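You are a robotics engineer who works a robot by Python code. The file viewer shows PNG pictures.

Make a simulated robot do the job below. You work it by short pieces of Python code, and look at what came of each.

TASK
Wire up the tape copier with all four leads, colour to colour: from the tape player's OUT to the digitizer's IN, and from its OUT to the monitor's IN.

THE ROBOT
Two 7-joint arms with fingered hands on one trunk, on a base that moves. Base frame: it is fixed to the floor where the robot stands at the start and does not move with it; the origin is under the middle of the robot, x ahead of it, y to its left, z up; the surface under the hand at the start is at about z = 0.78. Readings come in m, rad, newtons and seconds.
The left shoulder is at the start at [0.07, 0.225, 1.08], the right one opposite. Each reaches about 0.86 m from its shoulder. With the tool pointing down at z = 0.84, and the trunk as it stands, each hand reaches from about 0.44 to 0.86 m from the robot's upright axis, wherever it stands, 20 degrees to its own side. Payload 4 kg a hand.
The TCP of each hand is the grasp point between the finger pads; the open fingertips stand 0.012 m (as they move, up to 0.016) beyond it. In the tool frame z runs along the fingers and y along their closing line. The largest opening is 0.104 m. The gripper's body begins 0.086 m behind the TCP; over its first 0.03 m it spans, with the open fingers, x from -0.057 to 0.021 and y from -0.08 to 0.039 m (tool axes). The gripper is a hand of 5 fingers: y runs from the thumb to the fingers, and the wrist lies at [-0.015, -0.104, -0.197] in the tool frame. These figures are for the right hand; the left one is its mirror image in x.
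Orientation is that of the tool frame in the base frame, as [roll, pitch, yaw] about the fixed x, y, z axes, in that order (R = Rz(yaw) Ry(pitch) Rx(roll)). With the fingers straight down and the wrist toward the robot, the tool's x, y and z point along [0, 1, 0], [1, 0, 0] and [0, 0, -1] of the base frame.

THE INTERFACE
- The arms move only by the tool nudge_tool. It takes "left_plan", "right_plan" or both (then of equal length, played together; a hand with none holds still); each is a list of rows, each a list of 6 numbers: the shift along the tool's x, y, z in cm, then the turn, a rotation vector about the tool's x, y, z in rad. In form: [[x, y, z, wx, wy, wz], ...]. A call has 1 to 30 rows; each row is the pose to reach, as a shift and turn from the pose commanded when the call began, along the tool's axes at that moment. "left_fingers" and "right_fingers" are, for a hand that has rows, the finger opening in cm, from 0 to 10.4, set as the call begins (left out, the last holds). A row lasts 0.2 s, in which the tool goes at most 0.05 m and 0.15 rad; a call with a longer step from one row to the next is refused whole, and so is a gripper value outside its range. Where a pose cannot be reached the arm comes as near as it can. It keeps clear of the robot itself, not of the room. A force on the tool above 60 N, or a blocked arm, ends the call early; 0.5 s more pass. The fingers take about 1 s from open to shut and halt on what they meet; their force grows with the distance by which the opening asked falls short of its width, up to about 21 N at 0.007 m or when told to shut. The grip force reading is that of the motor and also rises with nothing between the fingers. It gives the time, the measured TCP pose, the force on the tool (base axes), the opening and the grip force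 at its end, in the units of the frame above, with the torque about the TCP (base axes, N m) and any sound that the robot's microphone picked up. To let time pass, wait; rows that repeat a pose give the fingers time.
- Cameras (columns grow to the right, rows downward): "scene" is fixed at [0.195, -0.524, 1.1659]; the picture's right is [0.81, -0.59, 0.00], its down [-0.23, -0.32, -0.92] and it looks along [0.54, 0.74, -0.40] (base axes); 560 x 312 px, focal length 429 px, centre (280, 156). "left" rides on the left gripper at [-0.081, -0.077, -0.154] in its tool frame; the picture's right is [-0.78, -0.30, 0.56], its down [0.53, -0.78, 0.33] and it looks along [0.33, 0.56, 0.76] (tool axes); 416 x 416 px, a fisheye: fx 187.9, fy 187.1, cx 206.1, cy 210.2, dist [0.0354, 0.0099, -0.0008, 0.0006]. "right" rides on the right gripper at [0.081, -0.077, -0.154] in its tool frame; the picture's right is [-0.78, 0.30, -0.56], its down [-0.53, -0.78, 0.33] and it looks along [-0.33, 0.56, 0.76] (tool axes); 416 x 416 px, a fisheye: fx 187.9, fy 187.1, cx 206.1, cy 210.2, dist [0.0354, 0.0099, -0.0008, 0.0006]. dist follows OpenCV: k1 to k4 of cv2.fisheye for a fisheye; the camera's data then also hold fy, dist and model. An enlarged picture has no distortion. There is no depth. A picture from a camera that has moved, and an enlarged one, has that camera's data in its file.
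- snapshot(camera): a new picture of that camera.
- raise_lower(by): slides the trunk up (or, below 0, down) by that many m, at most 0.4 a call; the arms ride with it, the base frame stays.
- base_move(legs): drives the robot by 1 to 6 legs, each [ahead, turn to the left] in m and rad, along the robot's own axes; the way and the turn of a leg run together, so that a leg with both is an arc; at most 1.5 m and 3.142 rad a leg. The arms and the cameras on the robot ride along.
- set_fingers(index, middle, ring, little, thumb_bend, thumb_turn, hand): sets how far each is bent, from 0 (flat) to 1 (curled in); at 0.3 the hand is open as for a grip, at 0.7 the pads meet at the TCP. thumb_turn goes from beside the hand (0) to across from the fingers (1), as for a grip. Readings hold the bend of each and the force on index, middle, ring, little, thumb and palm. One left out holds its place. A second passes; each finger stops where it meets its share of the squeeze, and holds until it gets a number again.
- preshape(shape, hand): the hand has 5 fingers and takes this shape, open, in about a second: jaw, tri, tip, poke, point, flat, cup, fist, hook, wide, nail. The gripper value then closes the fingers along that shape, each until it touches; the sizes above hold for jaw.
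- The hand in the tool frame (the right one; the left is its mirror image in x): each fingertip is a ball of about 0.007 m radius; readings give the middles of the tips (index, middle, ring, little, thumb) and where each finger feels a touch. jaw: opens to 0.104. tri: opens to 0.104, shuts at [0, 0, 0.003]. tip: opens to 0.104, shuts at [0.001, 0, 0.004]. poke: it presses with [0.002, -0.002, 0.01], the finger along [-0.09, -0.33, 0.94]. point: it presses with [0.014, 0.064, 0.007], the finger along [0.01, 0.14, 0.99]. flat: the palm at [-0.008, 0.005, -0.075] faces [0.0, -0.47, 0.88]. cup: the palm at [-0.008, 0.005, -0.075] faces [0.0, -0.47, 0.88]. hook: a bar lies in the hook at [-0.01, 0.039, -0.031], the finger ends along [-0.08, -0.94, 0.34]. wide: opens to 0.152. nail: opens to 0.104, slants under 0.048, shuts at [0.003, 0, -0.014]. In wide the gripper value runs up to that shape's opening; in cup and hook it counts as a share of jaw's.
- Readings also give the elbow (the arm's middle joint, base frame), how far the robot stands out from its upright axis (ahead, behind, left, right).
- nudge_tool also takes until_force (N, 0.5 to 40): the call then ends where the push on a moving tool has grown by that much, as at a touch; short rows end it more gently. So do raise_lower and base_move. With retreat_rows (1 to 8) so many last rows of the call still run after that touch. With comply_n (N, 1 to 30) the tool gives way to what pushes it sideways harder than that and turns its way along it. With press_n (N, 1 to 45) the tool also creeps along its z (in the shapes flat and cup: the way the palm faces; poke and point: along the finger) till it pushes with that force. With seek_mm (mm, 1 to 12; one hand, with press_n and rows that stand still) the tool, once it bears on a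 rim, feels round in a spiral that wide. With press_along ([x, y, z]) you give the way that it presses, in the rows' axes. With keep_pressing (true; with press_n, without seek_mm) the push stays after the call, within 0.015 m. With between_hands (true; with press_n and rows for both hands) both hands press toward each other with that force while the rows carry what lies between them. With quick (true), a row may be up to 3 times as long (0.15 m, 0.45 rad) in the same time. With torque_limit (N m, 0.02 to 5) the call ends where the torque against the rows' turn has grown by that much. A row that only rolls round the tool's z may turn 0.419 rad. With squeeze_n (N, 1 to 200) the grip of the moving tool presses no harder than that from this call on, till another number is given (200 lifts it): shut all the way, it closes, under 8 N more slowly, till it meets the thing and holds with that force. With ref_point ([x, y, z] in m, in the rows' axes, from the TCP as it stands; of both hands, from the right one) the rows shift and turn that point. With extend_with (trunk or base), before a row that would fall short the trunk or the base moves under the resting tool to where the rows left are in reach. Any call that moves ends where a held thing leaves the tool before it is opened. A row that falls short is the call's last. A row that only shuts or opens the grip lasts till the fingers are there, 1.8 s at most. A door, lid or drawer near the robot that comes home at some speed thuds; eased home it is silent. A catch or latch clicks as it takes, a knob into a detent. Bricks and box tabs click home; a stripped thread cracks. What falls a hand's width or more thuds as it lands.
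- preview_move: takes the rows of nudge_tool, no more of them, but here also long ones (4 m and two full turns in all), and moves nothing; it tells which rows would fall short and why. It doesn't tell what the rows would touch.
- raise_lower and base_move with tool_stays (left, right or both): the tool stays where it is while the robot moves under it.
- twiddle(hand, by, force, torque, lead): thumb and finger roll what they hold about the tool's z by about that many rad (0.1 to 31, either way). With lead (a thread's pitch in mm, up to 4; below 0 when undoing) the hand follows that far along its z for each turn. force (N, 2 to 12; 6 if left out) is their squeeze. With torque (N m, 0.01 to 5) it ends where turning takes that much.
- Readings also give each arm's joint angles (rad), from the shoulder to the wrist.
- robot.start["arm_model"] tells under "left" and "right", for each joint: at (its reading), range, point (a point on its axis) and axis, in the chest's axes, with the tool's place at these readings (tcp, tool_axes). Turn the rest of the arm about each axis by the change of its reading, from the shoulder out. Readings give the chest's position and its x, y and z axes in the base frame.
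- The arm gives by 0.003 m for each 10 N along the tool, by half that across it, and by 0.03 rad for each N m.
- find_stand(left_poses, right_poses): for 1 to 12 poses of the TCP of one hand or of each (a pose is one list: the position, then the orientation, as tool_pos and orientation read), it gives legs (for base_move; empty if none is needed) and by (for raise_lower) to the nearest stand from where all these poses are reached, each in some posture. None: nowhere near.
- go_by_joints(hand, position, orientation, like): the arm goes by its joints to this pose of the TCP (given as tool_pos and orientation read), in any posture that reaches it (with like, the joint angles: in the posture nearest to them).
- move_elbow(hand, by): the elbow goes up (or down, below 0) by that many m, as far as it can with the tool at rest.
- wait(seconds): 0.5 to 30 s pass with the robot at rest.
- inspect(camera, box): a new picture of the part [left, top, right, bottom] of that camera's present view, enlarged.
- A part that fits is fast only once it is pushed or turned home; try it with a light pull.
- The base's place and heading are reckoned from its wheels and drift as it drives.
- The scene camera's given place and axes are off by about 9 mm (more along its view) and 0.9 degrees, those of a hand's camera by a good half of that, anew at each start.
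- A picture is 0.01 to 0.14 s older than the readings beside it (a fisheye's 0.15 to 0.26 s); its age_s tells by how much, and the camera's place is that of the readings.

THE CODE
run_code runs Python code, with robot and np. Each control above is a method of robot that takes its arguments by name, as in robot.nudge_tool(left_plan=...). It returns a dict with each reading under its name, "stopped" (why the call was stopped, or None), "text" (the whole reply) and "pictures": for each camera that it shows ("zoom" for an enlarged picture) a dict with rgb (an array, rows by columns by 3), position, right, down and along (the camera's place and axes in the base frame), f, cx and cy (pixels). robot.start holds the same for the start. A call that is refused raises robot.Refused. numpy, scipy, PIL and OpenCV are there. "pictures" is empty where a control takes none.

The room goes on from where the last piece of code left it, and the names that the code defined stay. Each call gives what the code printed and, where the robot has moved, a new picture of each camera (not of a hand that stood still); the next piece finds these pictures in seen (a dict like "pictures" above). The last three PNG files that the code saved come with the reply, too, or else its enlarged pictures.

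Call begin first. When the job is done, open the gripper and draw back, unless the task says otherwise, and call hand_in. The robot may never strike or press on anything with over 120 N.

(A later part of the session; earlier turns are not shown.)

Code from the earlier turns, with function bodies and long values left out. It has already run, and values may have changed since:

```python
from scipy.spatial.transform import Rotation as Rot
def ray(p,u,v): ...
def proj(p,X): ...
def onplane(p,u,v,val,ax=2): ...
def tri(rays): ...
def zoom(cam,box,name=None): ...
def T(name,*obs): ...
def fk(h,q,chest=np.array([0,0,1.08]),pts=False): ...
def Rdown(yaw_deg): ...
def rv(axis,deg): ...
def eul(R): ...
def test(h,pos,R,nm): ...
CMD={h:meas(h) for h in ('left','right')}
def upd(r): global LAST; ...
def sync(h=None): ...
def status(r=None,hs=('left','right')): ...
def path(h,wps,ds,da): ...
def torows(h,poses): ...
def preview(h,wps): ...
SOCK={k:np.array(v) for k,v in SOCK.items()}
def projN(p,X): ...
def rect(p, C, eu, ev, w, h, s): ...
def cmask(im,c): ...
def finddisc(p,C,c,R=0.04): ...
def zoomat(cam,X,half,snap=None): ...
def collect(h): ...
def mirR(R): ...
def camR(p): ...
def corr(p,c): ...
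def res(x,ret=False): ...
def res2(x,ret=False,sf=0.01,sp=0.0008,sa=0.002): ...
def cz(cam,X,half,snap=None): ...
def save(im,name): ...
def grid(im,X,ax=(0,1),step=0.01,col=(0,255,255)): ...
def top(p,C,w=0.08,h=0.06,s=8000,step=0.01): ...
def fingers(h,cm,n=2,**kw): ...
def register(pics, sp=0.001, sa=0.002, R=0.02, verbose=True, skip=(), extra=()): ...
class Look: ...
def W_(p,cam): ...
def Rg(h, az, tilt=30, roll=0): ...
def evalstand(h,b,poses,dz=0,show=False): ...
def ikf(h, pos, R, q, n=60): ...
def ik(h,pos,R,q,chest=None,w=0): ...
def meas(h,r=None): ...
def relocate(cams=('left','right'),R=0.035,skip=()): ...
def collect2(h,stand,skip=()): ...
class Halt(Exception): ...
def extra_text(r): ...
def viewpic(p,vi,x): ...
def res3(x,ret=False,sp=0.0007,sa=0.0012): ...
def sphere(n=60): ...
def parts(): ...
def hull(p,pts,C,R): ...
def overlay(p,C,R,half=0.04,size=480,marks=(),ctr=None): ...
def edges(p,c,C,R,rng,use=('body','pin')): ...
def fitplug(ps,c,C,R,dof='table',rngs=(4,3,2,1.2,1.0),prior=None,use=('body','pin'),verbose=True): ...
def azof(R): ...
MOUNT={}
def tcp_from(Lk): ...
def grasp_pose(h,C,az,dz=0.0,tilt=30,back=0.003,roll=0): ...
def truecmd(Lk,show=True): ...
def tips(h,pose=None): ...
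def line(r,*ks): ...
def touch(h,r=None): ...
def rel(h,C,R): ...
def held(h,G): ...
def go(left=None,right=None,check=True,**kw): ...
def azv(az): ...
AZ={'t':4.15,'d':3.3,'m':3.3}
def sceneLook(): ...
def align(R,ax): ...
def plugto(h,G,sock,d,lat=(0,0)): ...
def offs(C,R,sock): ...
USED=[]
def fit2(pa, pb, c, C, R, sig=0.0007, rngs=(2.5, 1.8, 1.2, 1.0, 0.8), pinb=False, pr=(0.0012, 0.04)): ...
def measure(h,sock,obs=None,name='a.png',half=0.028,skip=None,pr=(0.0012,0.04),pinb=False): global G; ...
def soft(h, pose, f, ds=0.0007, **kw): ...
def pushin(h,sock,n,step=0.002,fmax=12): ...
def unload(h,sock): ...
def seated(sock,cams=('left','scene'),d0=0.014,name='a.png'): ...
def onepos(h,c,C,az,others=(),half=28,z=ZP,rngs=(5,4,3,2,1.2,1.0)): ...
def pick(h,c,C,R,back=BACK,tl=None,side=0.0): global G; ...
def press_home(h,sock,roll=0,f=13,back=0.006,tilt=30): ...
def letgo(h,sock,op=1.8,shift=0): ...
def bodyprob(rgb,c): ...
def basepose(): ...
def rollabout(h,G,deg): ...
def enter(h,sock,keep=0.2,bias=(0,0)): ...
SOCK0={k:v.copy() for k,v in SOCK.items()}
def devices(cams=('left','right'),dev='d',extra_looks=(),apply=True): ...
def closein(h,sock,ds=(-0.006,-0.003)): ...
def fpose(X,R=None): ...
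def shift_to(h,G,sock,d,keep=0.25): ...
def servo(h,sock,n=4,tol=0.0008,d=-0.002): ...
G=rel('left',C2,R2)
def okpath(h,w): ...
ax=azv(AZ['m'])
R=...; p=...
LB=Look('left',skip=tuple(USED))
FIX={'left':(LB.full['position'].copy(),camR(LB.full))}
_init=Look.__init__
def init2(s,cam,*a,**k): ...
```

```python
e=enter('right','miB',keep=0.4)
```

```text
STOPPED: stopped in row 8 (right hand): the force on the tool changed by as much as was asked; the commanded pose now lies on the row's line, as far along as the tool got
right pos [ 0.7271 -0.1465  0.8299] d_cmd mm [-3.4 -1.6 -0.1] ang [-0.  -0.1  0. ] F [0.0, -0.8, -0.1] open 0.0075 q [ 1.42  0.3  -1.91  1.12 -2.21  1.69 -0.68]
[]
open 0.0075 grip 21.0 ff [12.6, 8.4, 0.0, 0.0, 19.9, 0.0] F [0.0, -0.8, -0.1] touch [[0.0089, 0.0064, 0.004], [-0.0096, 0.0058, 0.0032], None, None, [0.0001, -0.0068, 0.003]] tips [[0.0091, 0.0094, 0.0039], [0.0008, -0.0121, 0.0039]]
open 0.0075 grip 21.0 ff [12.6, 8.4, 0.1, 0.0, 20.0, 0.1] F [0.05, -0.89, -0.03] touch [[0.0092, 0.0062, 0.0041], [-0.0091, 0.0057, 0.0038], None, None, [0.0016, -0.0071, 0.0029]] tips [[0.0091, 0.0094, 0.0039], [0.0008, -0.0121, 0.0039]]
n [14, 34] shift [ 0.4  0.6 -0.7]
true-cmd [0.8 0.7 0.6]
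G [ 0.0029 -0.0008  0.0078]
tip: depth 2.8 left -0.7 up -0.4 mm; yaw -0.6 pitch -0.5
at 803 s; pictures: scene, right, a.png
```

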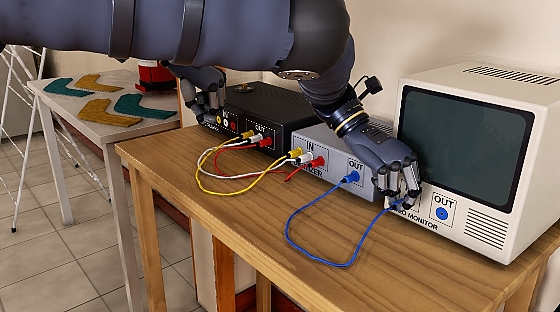

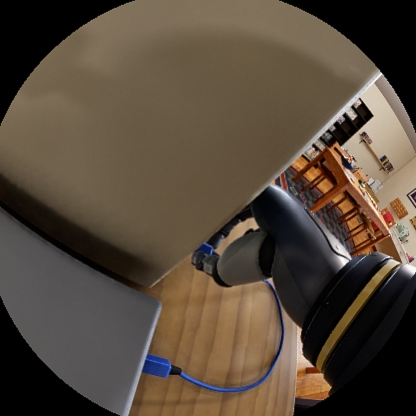

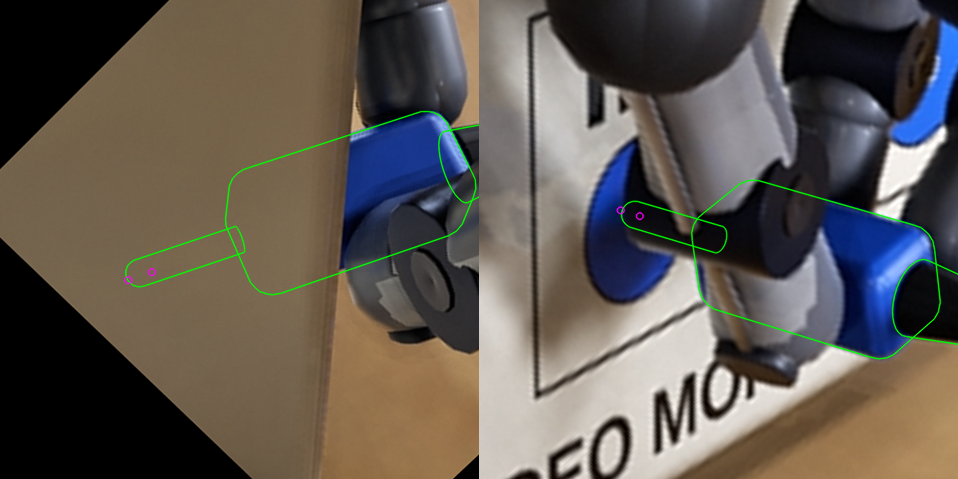

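```python
pushin('right','miB',7,fmax=11.5)
pushin('right','miB',8,step=0.0012,fmax=13)
ax=azv(AZ['m']);C=SOCK['miB']-ax*0.014;Rs=rv([0,0,1],AZ['m'])@rv([1,0,0],-11)
pb=Look('left').z(C,20);pc=sceneLook().z(C+[0,0,0.02],50);save(np.hstack([overlay(pb,C,Rs,0.035),overlay(pc,C,Rs,0.06,ctr=C+[0,0,0.02])]),'a.png')
```

```text
adv 2.4 F [-2.2 -1.2  0.3] ff [11.8, 9.0, 0.0, 0.1, 19.3, 0.0] touch [[0.0091, 0.0061, 0.0038], [-0.0078, 0.0057, 0.0025], [0.0007, -0.0069, 0.0033]]
adv 3.5 F [-3.7 -2.3 -0.1] ff [11.9, 9.2, 0.1, 0.0, 19.5, 0.0] touch [[0.0086, 0.0066, 0.0037], [-0.0078, 0.0061, 0.0035], [0.0007, -0.0071, 0.0024]]
adv 5.7 F [-2.8 -0.7  0.6] ff [11.6, 9.2, 0.0, 0.0, 20.5, 0.1] touch [[0.0091, 0.0052, 0.0041], [-0.0081, 0.0064, 0.0029], [0.001, -0.0071, 0.003]]
adv 6.2 F [-3.5 -1.   0.3] ff [11.8, 9.2, 0.0, 0.1, 20.6, 0.0] touch [[0.0084, 0.0055, 0.0041], [-0.008, 0.0061, 0.0034], [0.0018, -0.006, 0.0025]]
adv 7.8 F [-5.3 -1.2  0.2] ff [11.8, 9.2, 0.0, 0.0, 20.4, 0.0] touch [[0.0085, 0.0057, 0.004], [-0.0081, 0.0061, 0.0023], [-0.0002, -0.0069, 0.0029]]
adv 8.5 F [-7.  -1.9  0.4] ff [12.2, 9.0, 0.0, 0.1, 20.1, 0.0] touch [[0.0091, 0.0061, 0.004], [-0.0098, 0.0075, 0.0033], [0.0002, -0.0069, 0.0032]]
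adv 9.1 F [-9.1 -1.5 -0.3] ff [11.5, 8.8, 0.1, 0.2, 19.8, 0.0] touch [[0.0086, 0.0062, 0.0038], [-0.0082, 0.0061, 0.0032], [0.0, -0.0066, 0.0035]]
adv 3.8 F [-9.  -0.7  0.5] ff [11.9, 8.3, 0.0, 0.1, 19.8, 0.0] touch [[0.0096, 0.0064, 0.0044], [-0.0088, 0.0066, 0.0032], [-0.0001, -0.0067, 0.0029]]
adv 3.7 F [-7.8 -1.4  0.6] ff [12.2, 8.1, 0.1, 0.1, 20.0, 0.0] touch [[0.0085, 0.0062, 0.0035], [-0.0081, 0.006, 0.0036], [-0.0005, -0.0071, 0.0034]]
adv 3.6 F [-9.8 -0.1 -0.2] ff [12.0, 8.0, 0.1, 0.0, 20.9, 0.0] touch [[0.008, 0.0057, 0.0046], [-0.0086, 0.0058, 0.0037], [0.0001, -0.0069, 0.0028]]
adv 5.9 F [-11.    0.8  -0.3] ff [11.6, 8.1, 0.1, 0.0, 21.1, 0.0] touch [[0.0069, 0.006, 0.0035], [-0.0089, 0.0058, 0.0034], [-0.0006, -0.007, 0.0024]]
adv 5.8 F [-10.6   0.7  -0.5] ff [11.4, 8.3, 0.0, 0.0, 21.2, 0.0] touch [[0.0074, 0.0064, 0.004], [-0.0097, 0.0058, 0.0036], [-0.0004, -0.0068, 0.0021]]
adv 5.6 F [-15.3  -0.5   0. ] ff [12.3, 8.6, 0.1, 0.0, 20.8, 0.0] touch [[0.0094, 0.0063, 0.0036], [-0.0085, 0.0065, 0.0031], [-0.0004, -0.0068, 0.0037]]
at 819 s; pictures: scene, right, a.png
```

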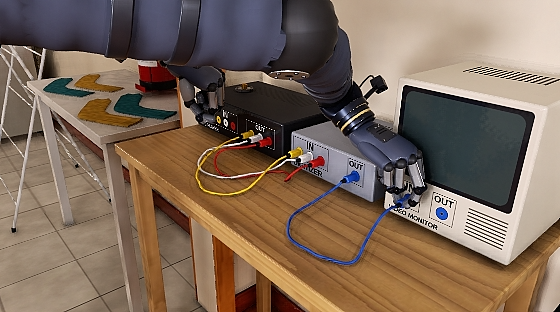

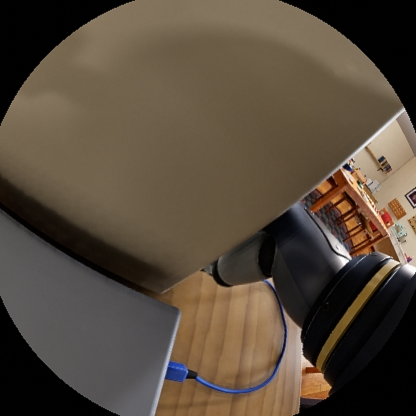

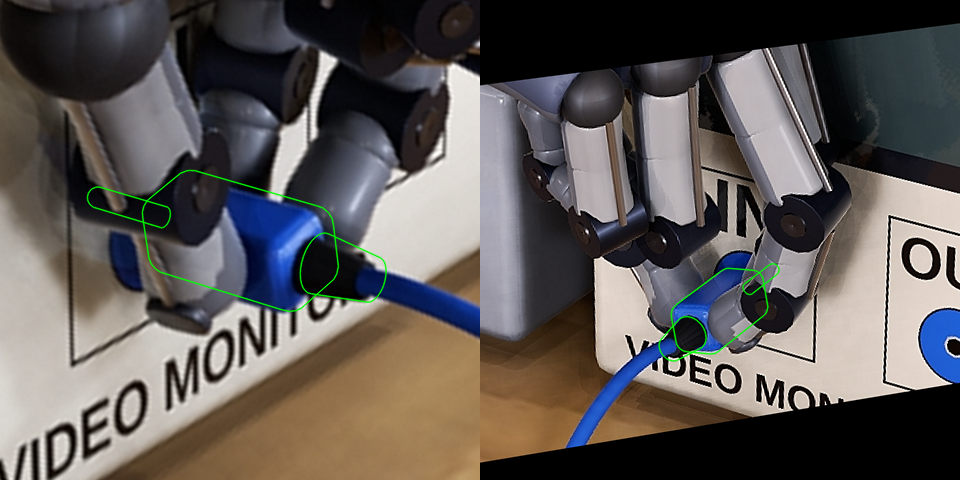

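```python
letgo('right','miB',op=2.0)
FIX.clear()
go(right=[([0.63,-0.15,0.93],Rg('right',15,8,-5)),([0.56,-0.17,0.95],Rg('right',60,15))],quiet=True);upd(robot.wait(seconds=1))
USED.append('miB')
Sc=sceneLook()
for k in ('moB','tiY','tiW','tiR'):
    p_=Sc.z(SOCK0[k],47);f=finddisc(p_,SOCK0[k],k[-1],0.02)
    if f is not None: print(k,'scene offset mm',((f[0]-projN(p_,SOCK0[k]))/p_['f']*np.linalg.norm(SOCK0[k]-p_['position'])*1000).round(2))
e=seated('miB',cams=('left','right','scene'))
```

```text
[-13.78, -1.05, -0.25] [-10.06, -0.4, 1.12] [-7.91, -0.82, -0.29] [-4.26, -0.47, -0.85] [-3.07, 0.21, 0.1] [-0.98, -0.26, 0.29] 
open 0.0189 grip 0.1 ff [0.0, 0.1, 0.0, 0.0, 0.0, 0.0] F [-0.31, 0.01, 0.24] touch None tips [[0.009, 0.0178, 0.0041], [-0.0003, -0.019, 0.0027]]
right pos [ 0.6904 -0.1481  0.9102] d_cmd mm [-0.3  0.3 -0.6] ang [0. 0. 0.] F [-0.2, -0.9, 0.4] open 0.0189 q [ 1.6   0.42 -1.94  1.44 -2.1   1.83 -0.59]
moB scene offset mm [ 0.08 -0.02]
tiY scene offset mm [0.15 0.08]
tiW scene offset mm [0.2  0.02]
tiR scene offset mm [ 0.2  -0.01]
tip: depth 14.3 left -0.0 up -0.0 mm; yaw -0.5 pitch 0.1
roll -11.3
at 837 s; pictures: scene, right, a.png
```

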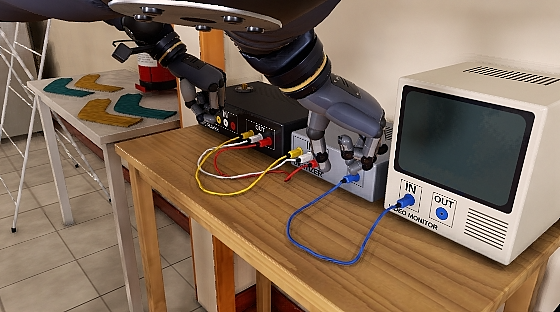

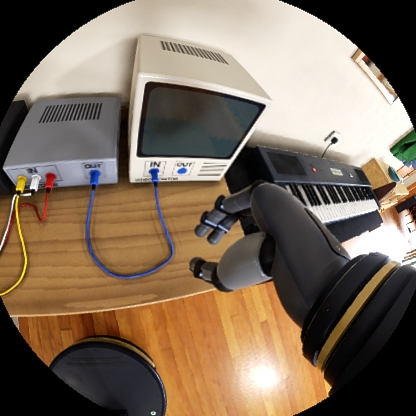

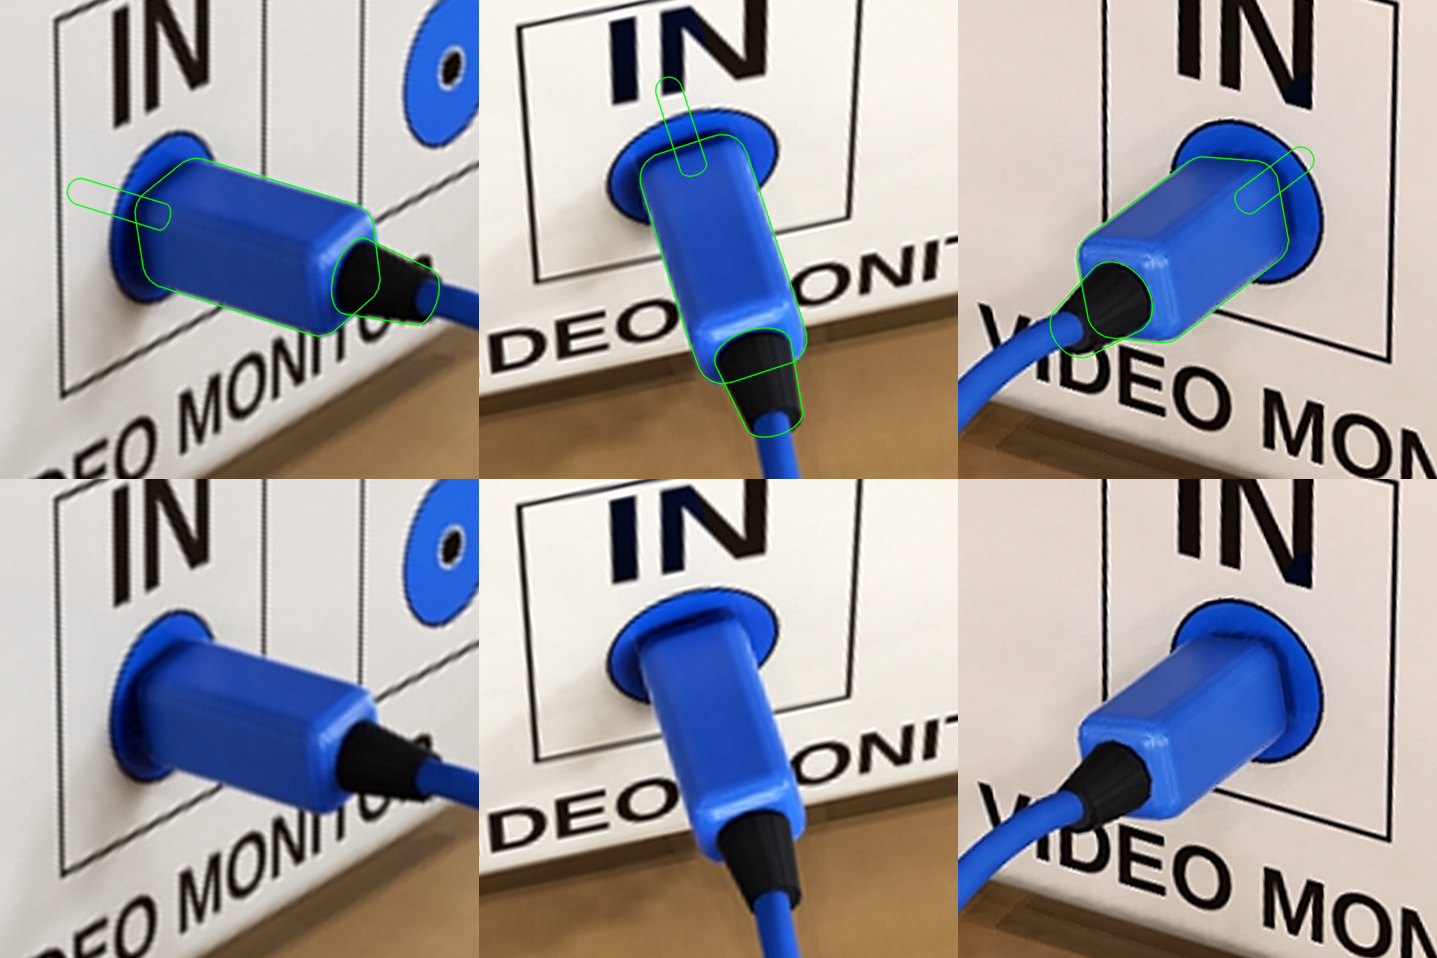

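```python
r=robot.wait(seconds=0.5)
print(r['text'])
s=robot.snapshot(camera='scene')
from PIL import Image
Image.fromarray(s['pictures']['scene']['rgb']).resize((1120,624)).save('scene_now.png')
```

```text
clock: 837.6
left_tool_pos: [0.5473, 0.2064, 0.9016]
left_orientation: [3.054, -0.158, 0.578]
left_contact_force: [0.2, 0.6, -0.1]
left_mean force: [0.18, 0.04, 0.41]
left_torque: [0.03, 0.0, -0.02]
left_opening: 0.0
left_finger_force: 0.0
left_shape: fist
left_bend: [1.0, 1.0, 1.0, 1.0, 0.85, 0.85]
left_finger forces: [0.0, 0.1, 0.1, 0.0, 0.0, 0.0]
left_fingertips: [[-0.0061, -0.0049, -0.0575], [0.0096, -0.0069, -0.0584], [0.0244, -0.0106, -0.063], [0.0374, -0.0104, -0.0668], [-0.0199, 0.0175, -0.0192]]
left_joint angles: [1.552, 0.892, -1.894, 2.155, 0.815, -0.7, 0.609]
left_elbow: [0.3854, 0.5856, 1.1749]
right_tool_pos: [0.5315, -0.1622, 0.9508]
right_orientation: [3.138, -0.258, 1.046]
right_contact_force: [0.2, 0.5, -0.1]
right_mean force: [0.22, -0.19, -0.04]
right_torque: [0.02, 0.0, 0.04]
right_opening: 0.0189
right_finger_force: 0.0
right_shape: tri
right_bend: [0.62, 0.63, 0.95, 0.96, 0.63, 1.0]
right_finger forces: [0.0, 0.0, 0.0, 0.1, 0.0, 0.0]
right_fingertips: [[0.009, 0.0178, 0.0041], [-0.0095, 0.0169, 0.0038], [-0.025, -0.0071, -0.0551], [-0.0368, -0.0084, -0.0623], [-0.0001, -0.0179, 0.0031]]
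right_joint angles: [1.789, 1.257, -2.004, 2.313, -2.375, 1.171, -1.309]
right_elbow: [0.2308, -0.4068, 1.2025]
trunk travel left (down, up): [-0.682, 0.258]
robot x, y, heading: [0.0641, 0.1322, -0.045]
stands out: [0.526, 0.27, 0.541, 0.605]
chest position: [0.0666, 0.1301, 1.1869]
chest axes: [[0.9987, -0.0502, -0.0002], [0.0502, 0.9987, 0.0], [0.0002, 0.0, 1.0]]
at 838 s; pictures: scene, scene_now.png
```

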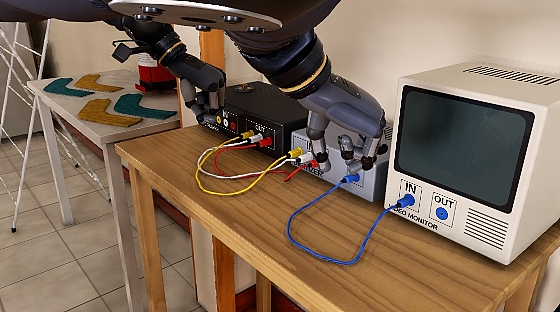

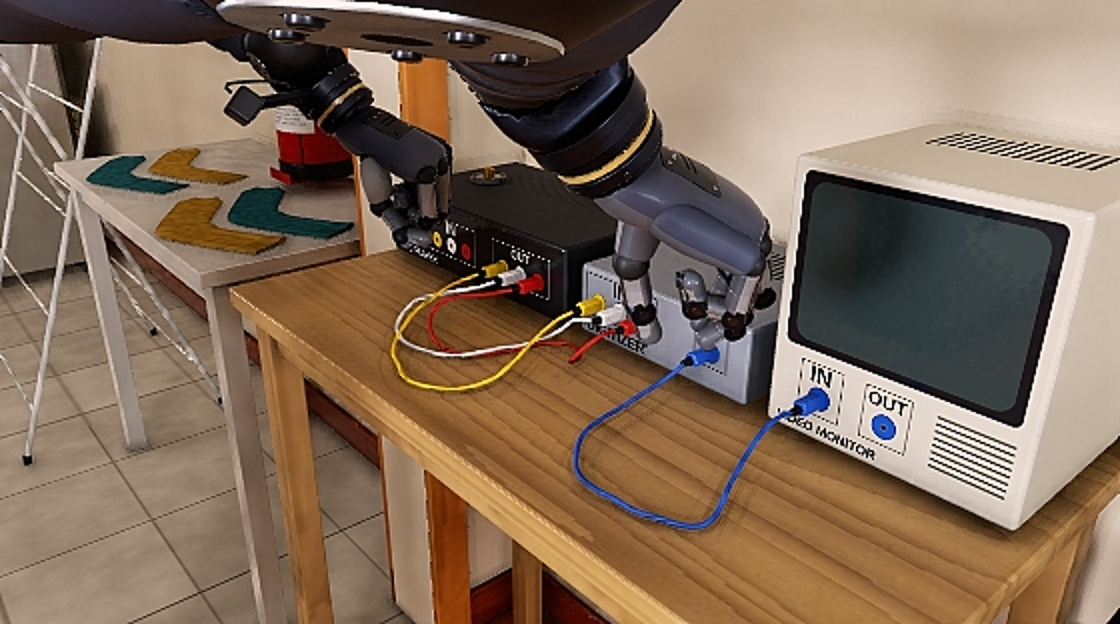

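```python
upd(r)
bx,by,bh=basepose();Rb_=rv([0,0,1],np.degrees(bh));B=np.array([bx,by,0])
print(bx,by,bh)
wr=(B+Rb_@np.array([0.45,-0.22,1.08]),Rb_@Rdown(80));wl=(B+Rb_@np.array([0.45,0.22,1.08]),Rb_@Rdown(90))
print(okpath('right',wr),okpath('left',wl))
```

```text
0.09168240161869698 0.12295908758887064 -0.04221239507691569
every row is in reach
every row is in reach
True True
at 838 s; pictures: scene
```

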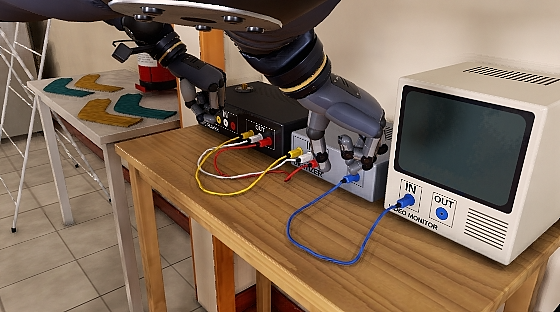

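```python
for k in ['toY','toW','toR','diY','diW','diR','doB','miB']:
    print(k,np.round(SOCK[k],4))
L=Look('left',verbose=False)
Sx=sceneLook()
ims=[]
for k in ['toW','diW']:
    row=[]
    for Bk,sz in ((L,55),(Sx,55)):
        p=Bk.z(SOCK[k]-azv(AZ[k[0]])*0.015,sz)
        row.append(np.array(Image.fromarray(p['rgb']).resize((520,520))))
    ims.append(np.hstack(row))
Image.fromarray(np.vstack(ims)).save('a.png')
```

```text
toY [0.7231 0.2826 0.8235]
toW [0.7254 0.2506 0.8235]
toR [0.7277 0.2187 0.8235]
diY [0.7429 0.1288 0.8234]
diW [0.7445 0.0968 0.8234]
diR [0.7462 0.0648 0.8234]
doB [ 0.7507 -0.0258  0.8234]
miB [ 0.7571 -0.1443  0.8233]
at 838 s; pictures: a.png
```

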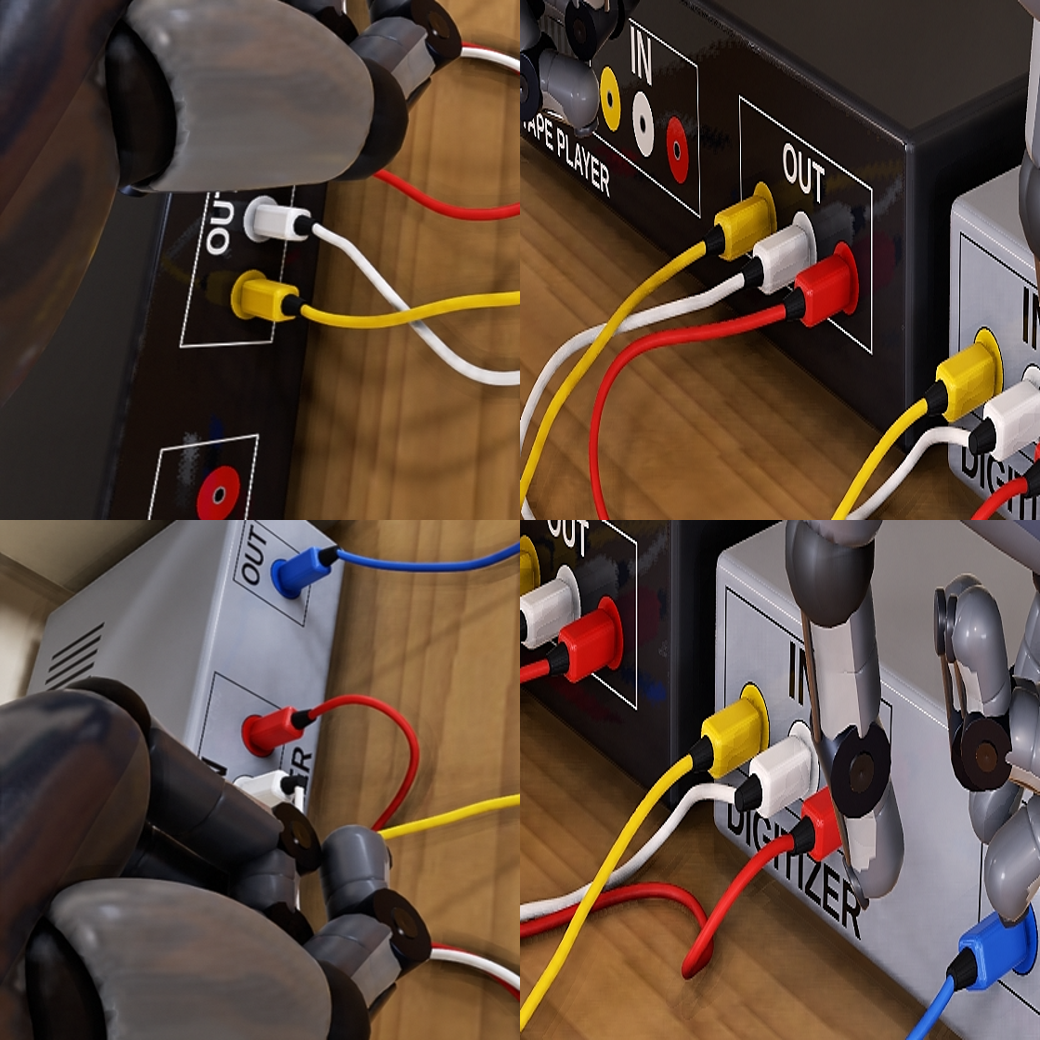

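```python
pl,Rl=CMD['left'];pr,Rr=CMD['right']
go(right=[(pr+np.array([0,0,0.04]),Rr),wr],left=[(pl+np.array([0,0,0.06]),Rl),wl])
for h in ('left','right'):
    upd(robot.preshape(shape='jaw',hand=h))
    r=fingers(h,10.4,5)
r=upd(robot.wait(seconds=3))
print(r['text'])
Sx=sceneLook()
ims=[]
for k,sz in [('toW',55),('diW',55),('doB',40),('miB',40)]:
    p=Sx.z(SOCK[k]-azv(AZ[k[0]])*0.012,sz)
    ims.append(np.array(Image.fromarray(p['rgb']).resize((520,520))))
Image.fromarray(np.vstack([np.hstack(ims[:2]),np.hstack(ims[2:])])).save('a.png')
```

```text
left pos [0.5513 0.3239 1.0813] d_cmd mm [0.8 0.2 1.3] ang [-0.1 -0.  -0.3] F [-0.5, -0.2, 0.2] open 0.0 q [ 1.97  1.15 -1.66  2.34  1.28 -1.42  1.22]
right pos [ 0.5306 -0.1173  1.0776] d_cmd mm [-1.4 -1.5 -2.4] ang [-0.   0.4  0. ] F [0.3, -0.1, 0.0] open 0.0189 q [ 2.13  1.06 -1.85  2.34 -1.87  1.45 -1.68]
clock: 848.4
left_tool_pos: [0.5245, 0.3318, 1.081]
left_orientation: [-3.141, 0.003, 1.528]
left_contact_force: [0.4, 0.3, -0.1]
left_mean force: [-0.08, -0.06, 0.12]
left_torque: [-0.02, 0.03, -0.01]
left_opening: 0.0955
left_finger_force: 0.0
left_shape: jaw
left_bend: [0.3, 0.3, 0.3, 0.3, 0.35, 0.97]
left_finger forces: [0.1, 0.0, 0.1, 0.0, 0.1, 0.1]
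left_fingertips: [[-0.0053, 0.0574, 0.0034], [0.011, 0.0591, 0.0042], [0.0264, 0.0588, 0.0009], [0.043, 0.0574, -0.0181], [-0.0005, -0.0598, 0.0012]]
left_joint angles: [1.967, 1.147, -1.658, 2.34, 1.276, -1.422, 1.227]
left_elbow: [0.3051, 0.6393, 1.2455]
right_tool_pos: [0.5024, -0.1094, 1.0776]
right_orientation: [-3.135, 0.002, 1.351]
right_contact_force: [-0.2, 0.3, 0.3]
right_mean force: [-0.05, -0.01, 0.1]
right_torque: [-0.01, 0.02, -0.04]
right_opening: 0.0973
right_finger_force: 0.1
right_shape: jaw
right_bend: [0.31, 0.3, 0.3, 0.3, 0.34, 0.97]
right_finger forces: [0.0, 0.1, 0.1, 0.0, 0.0, 0.0]
right_fingertips: [[0.0051, 0.0562, 0.0032], [-0.0105, 0.0591, 0.0033], [-0.0268, 0.0595, -0.0012], [-0.0428, 0.0572, -0.0193], [0.0003, -0.0589, 0.0008]]
right_joint angles: [2.128, 1.059, -1.847, 2.342, -1.868, 1.452, -1.684]
right_elbow: [0.2653, -0.3814, 1.2775]
trunk travel left (down, up): [-0.682, 0.258]
robot x, y, heading: [0.0641, 0.1322, -0.045]
stands out: [0.523, 0.27, 0.582, 0.571]
chest position: [0.067, 0.132, 1.1873]
chest axes: [[0.9987, -0.0502, -0.0001], [0.0502, 0.9987, 0.0], [0.0001, 0.0, 1.0]]
at 849 s; pictures: scene, right, left, a.png
```

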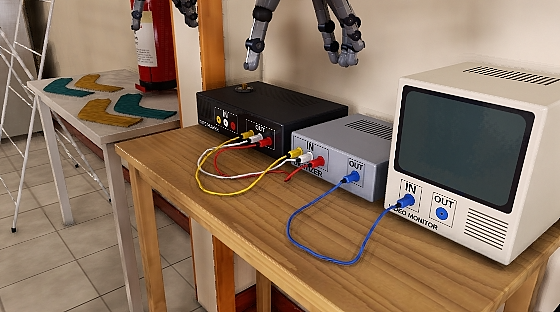

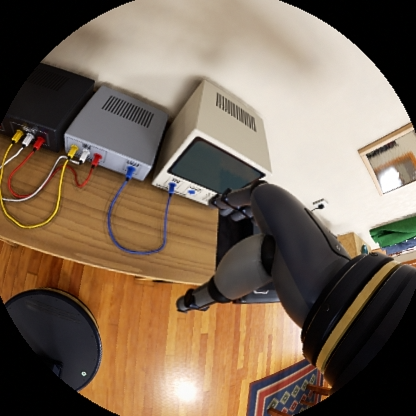

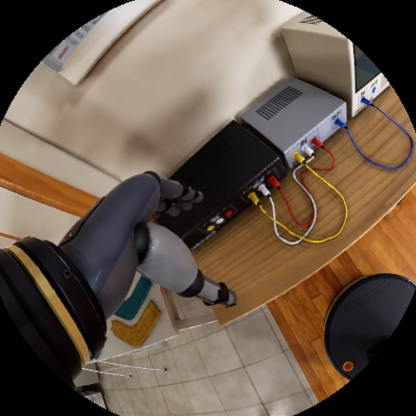

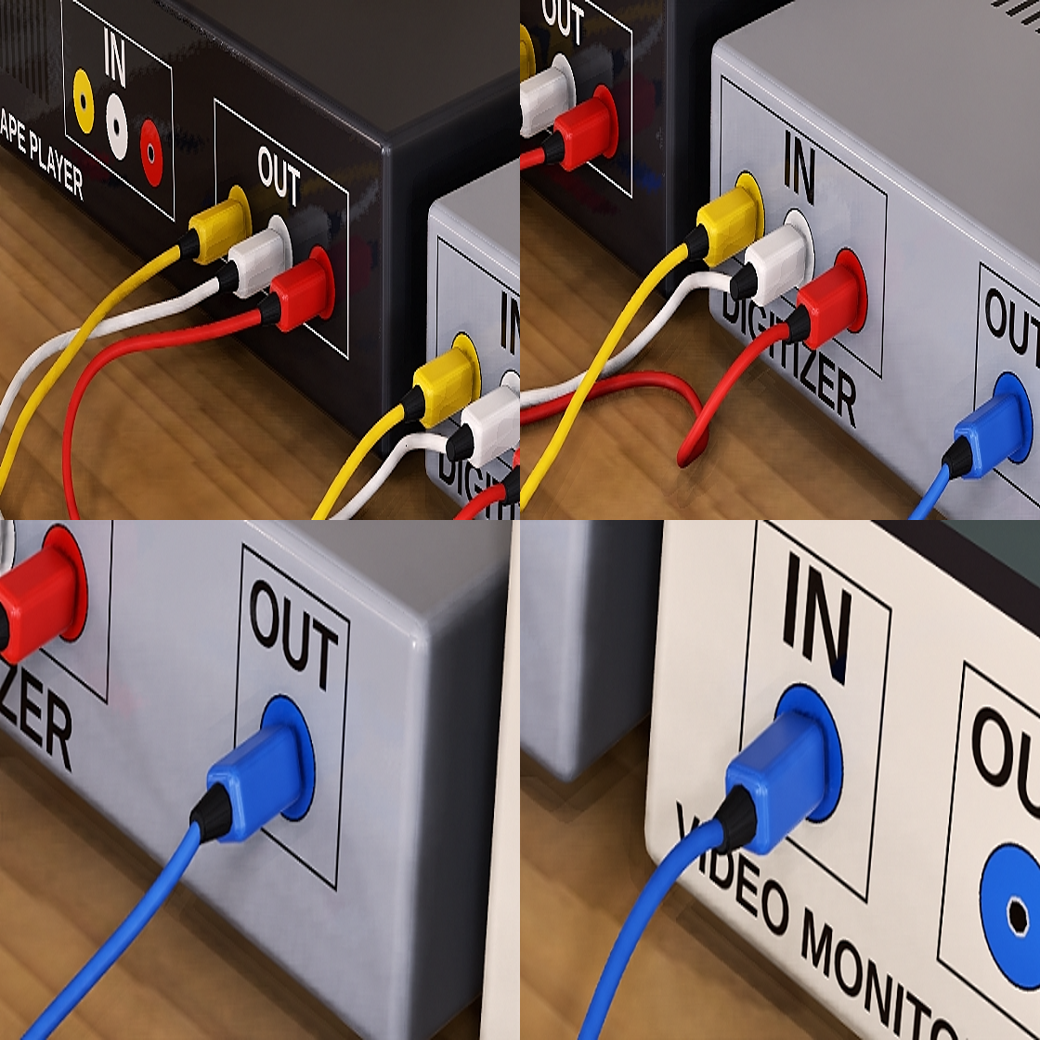

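Request:
hand_in()

```text
Handed in.
```

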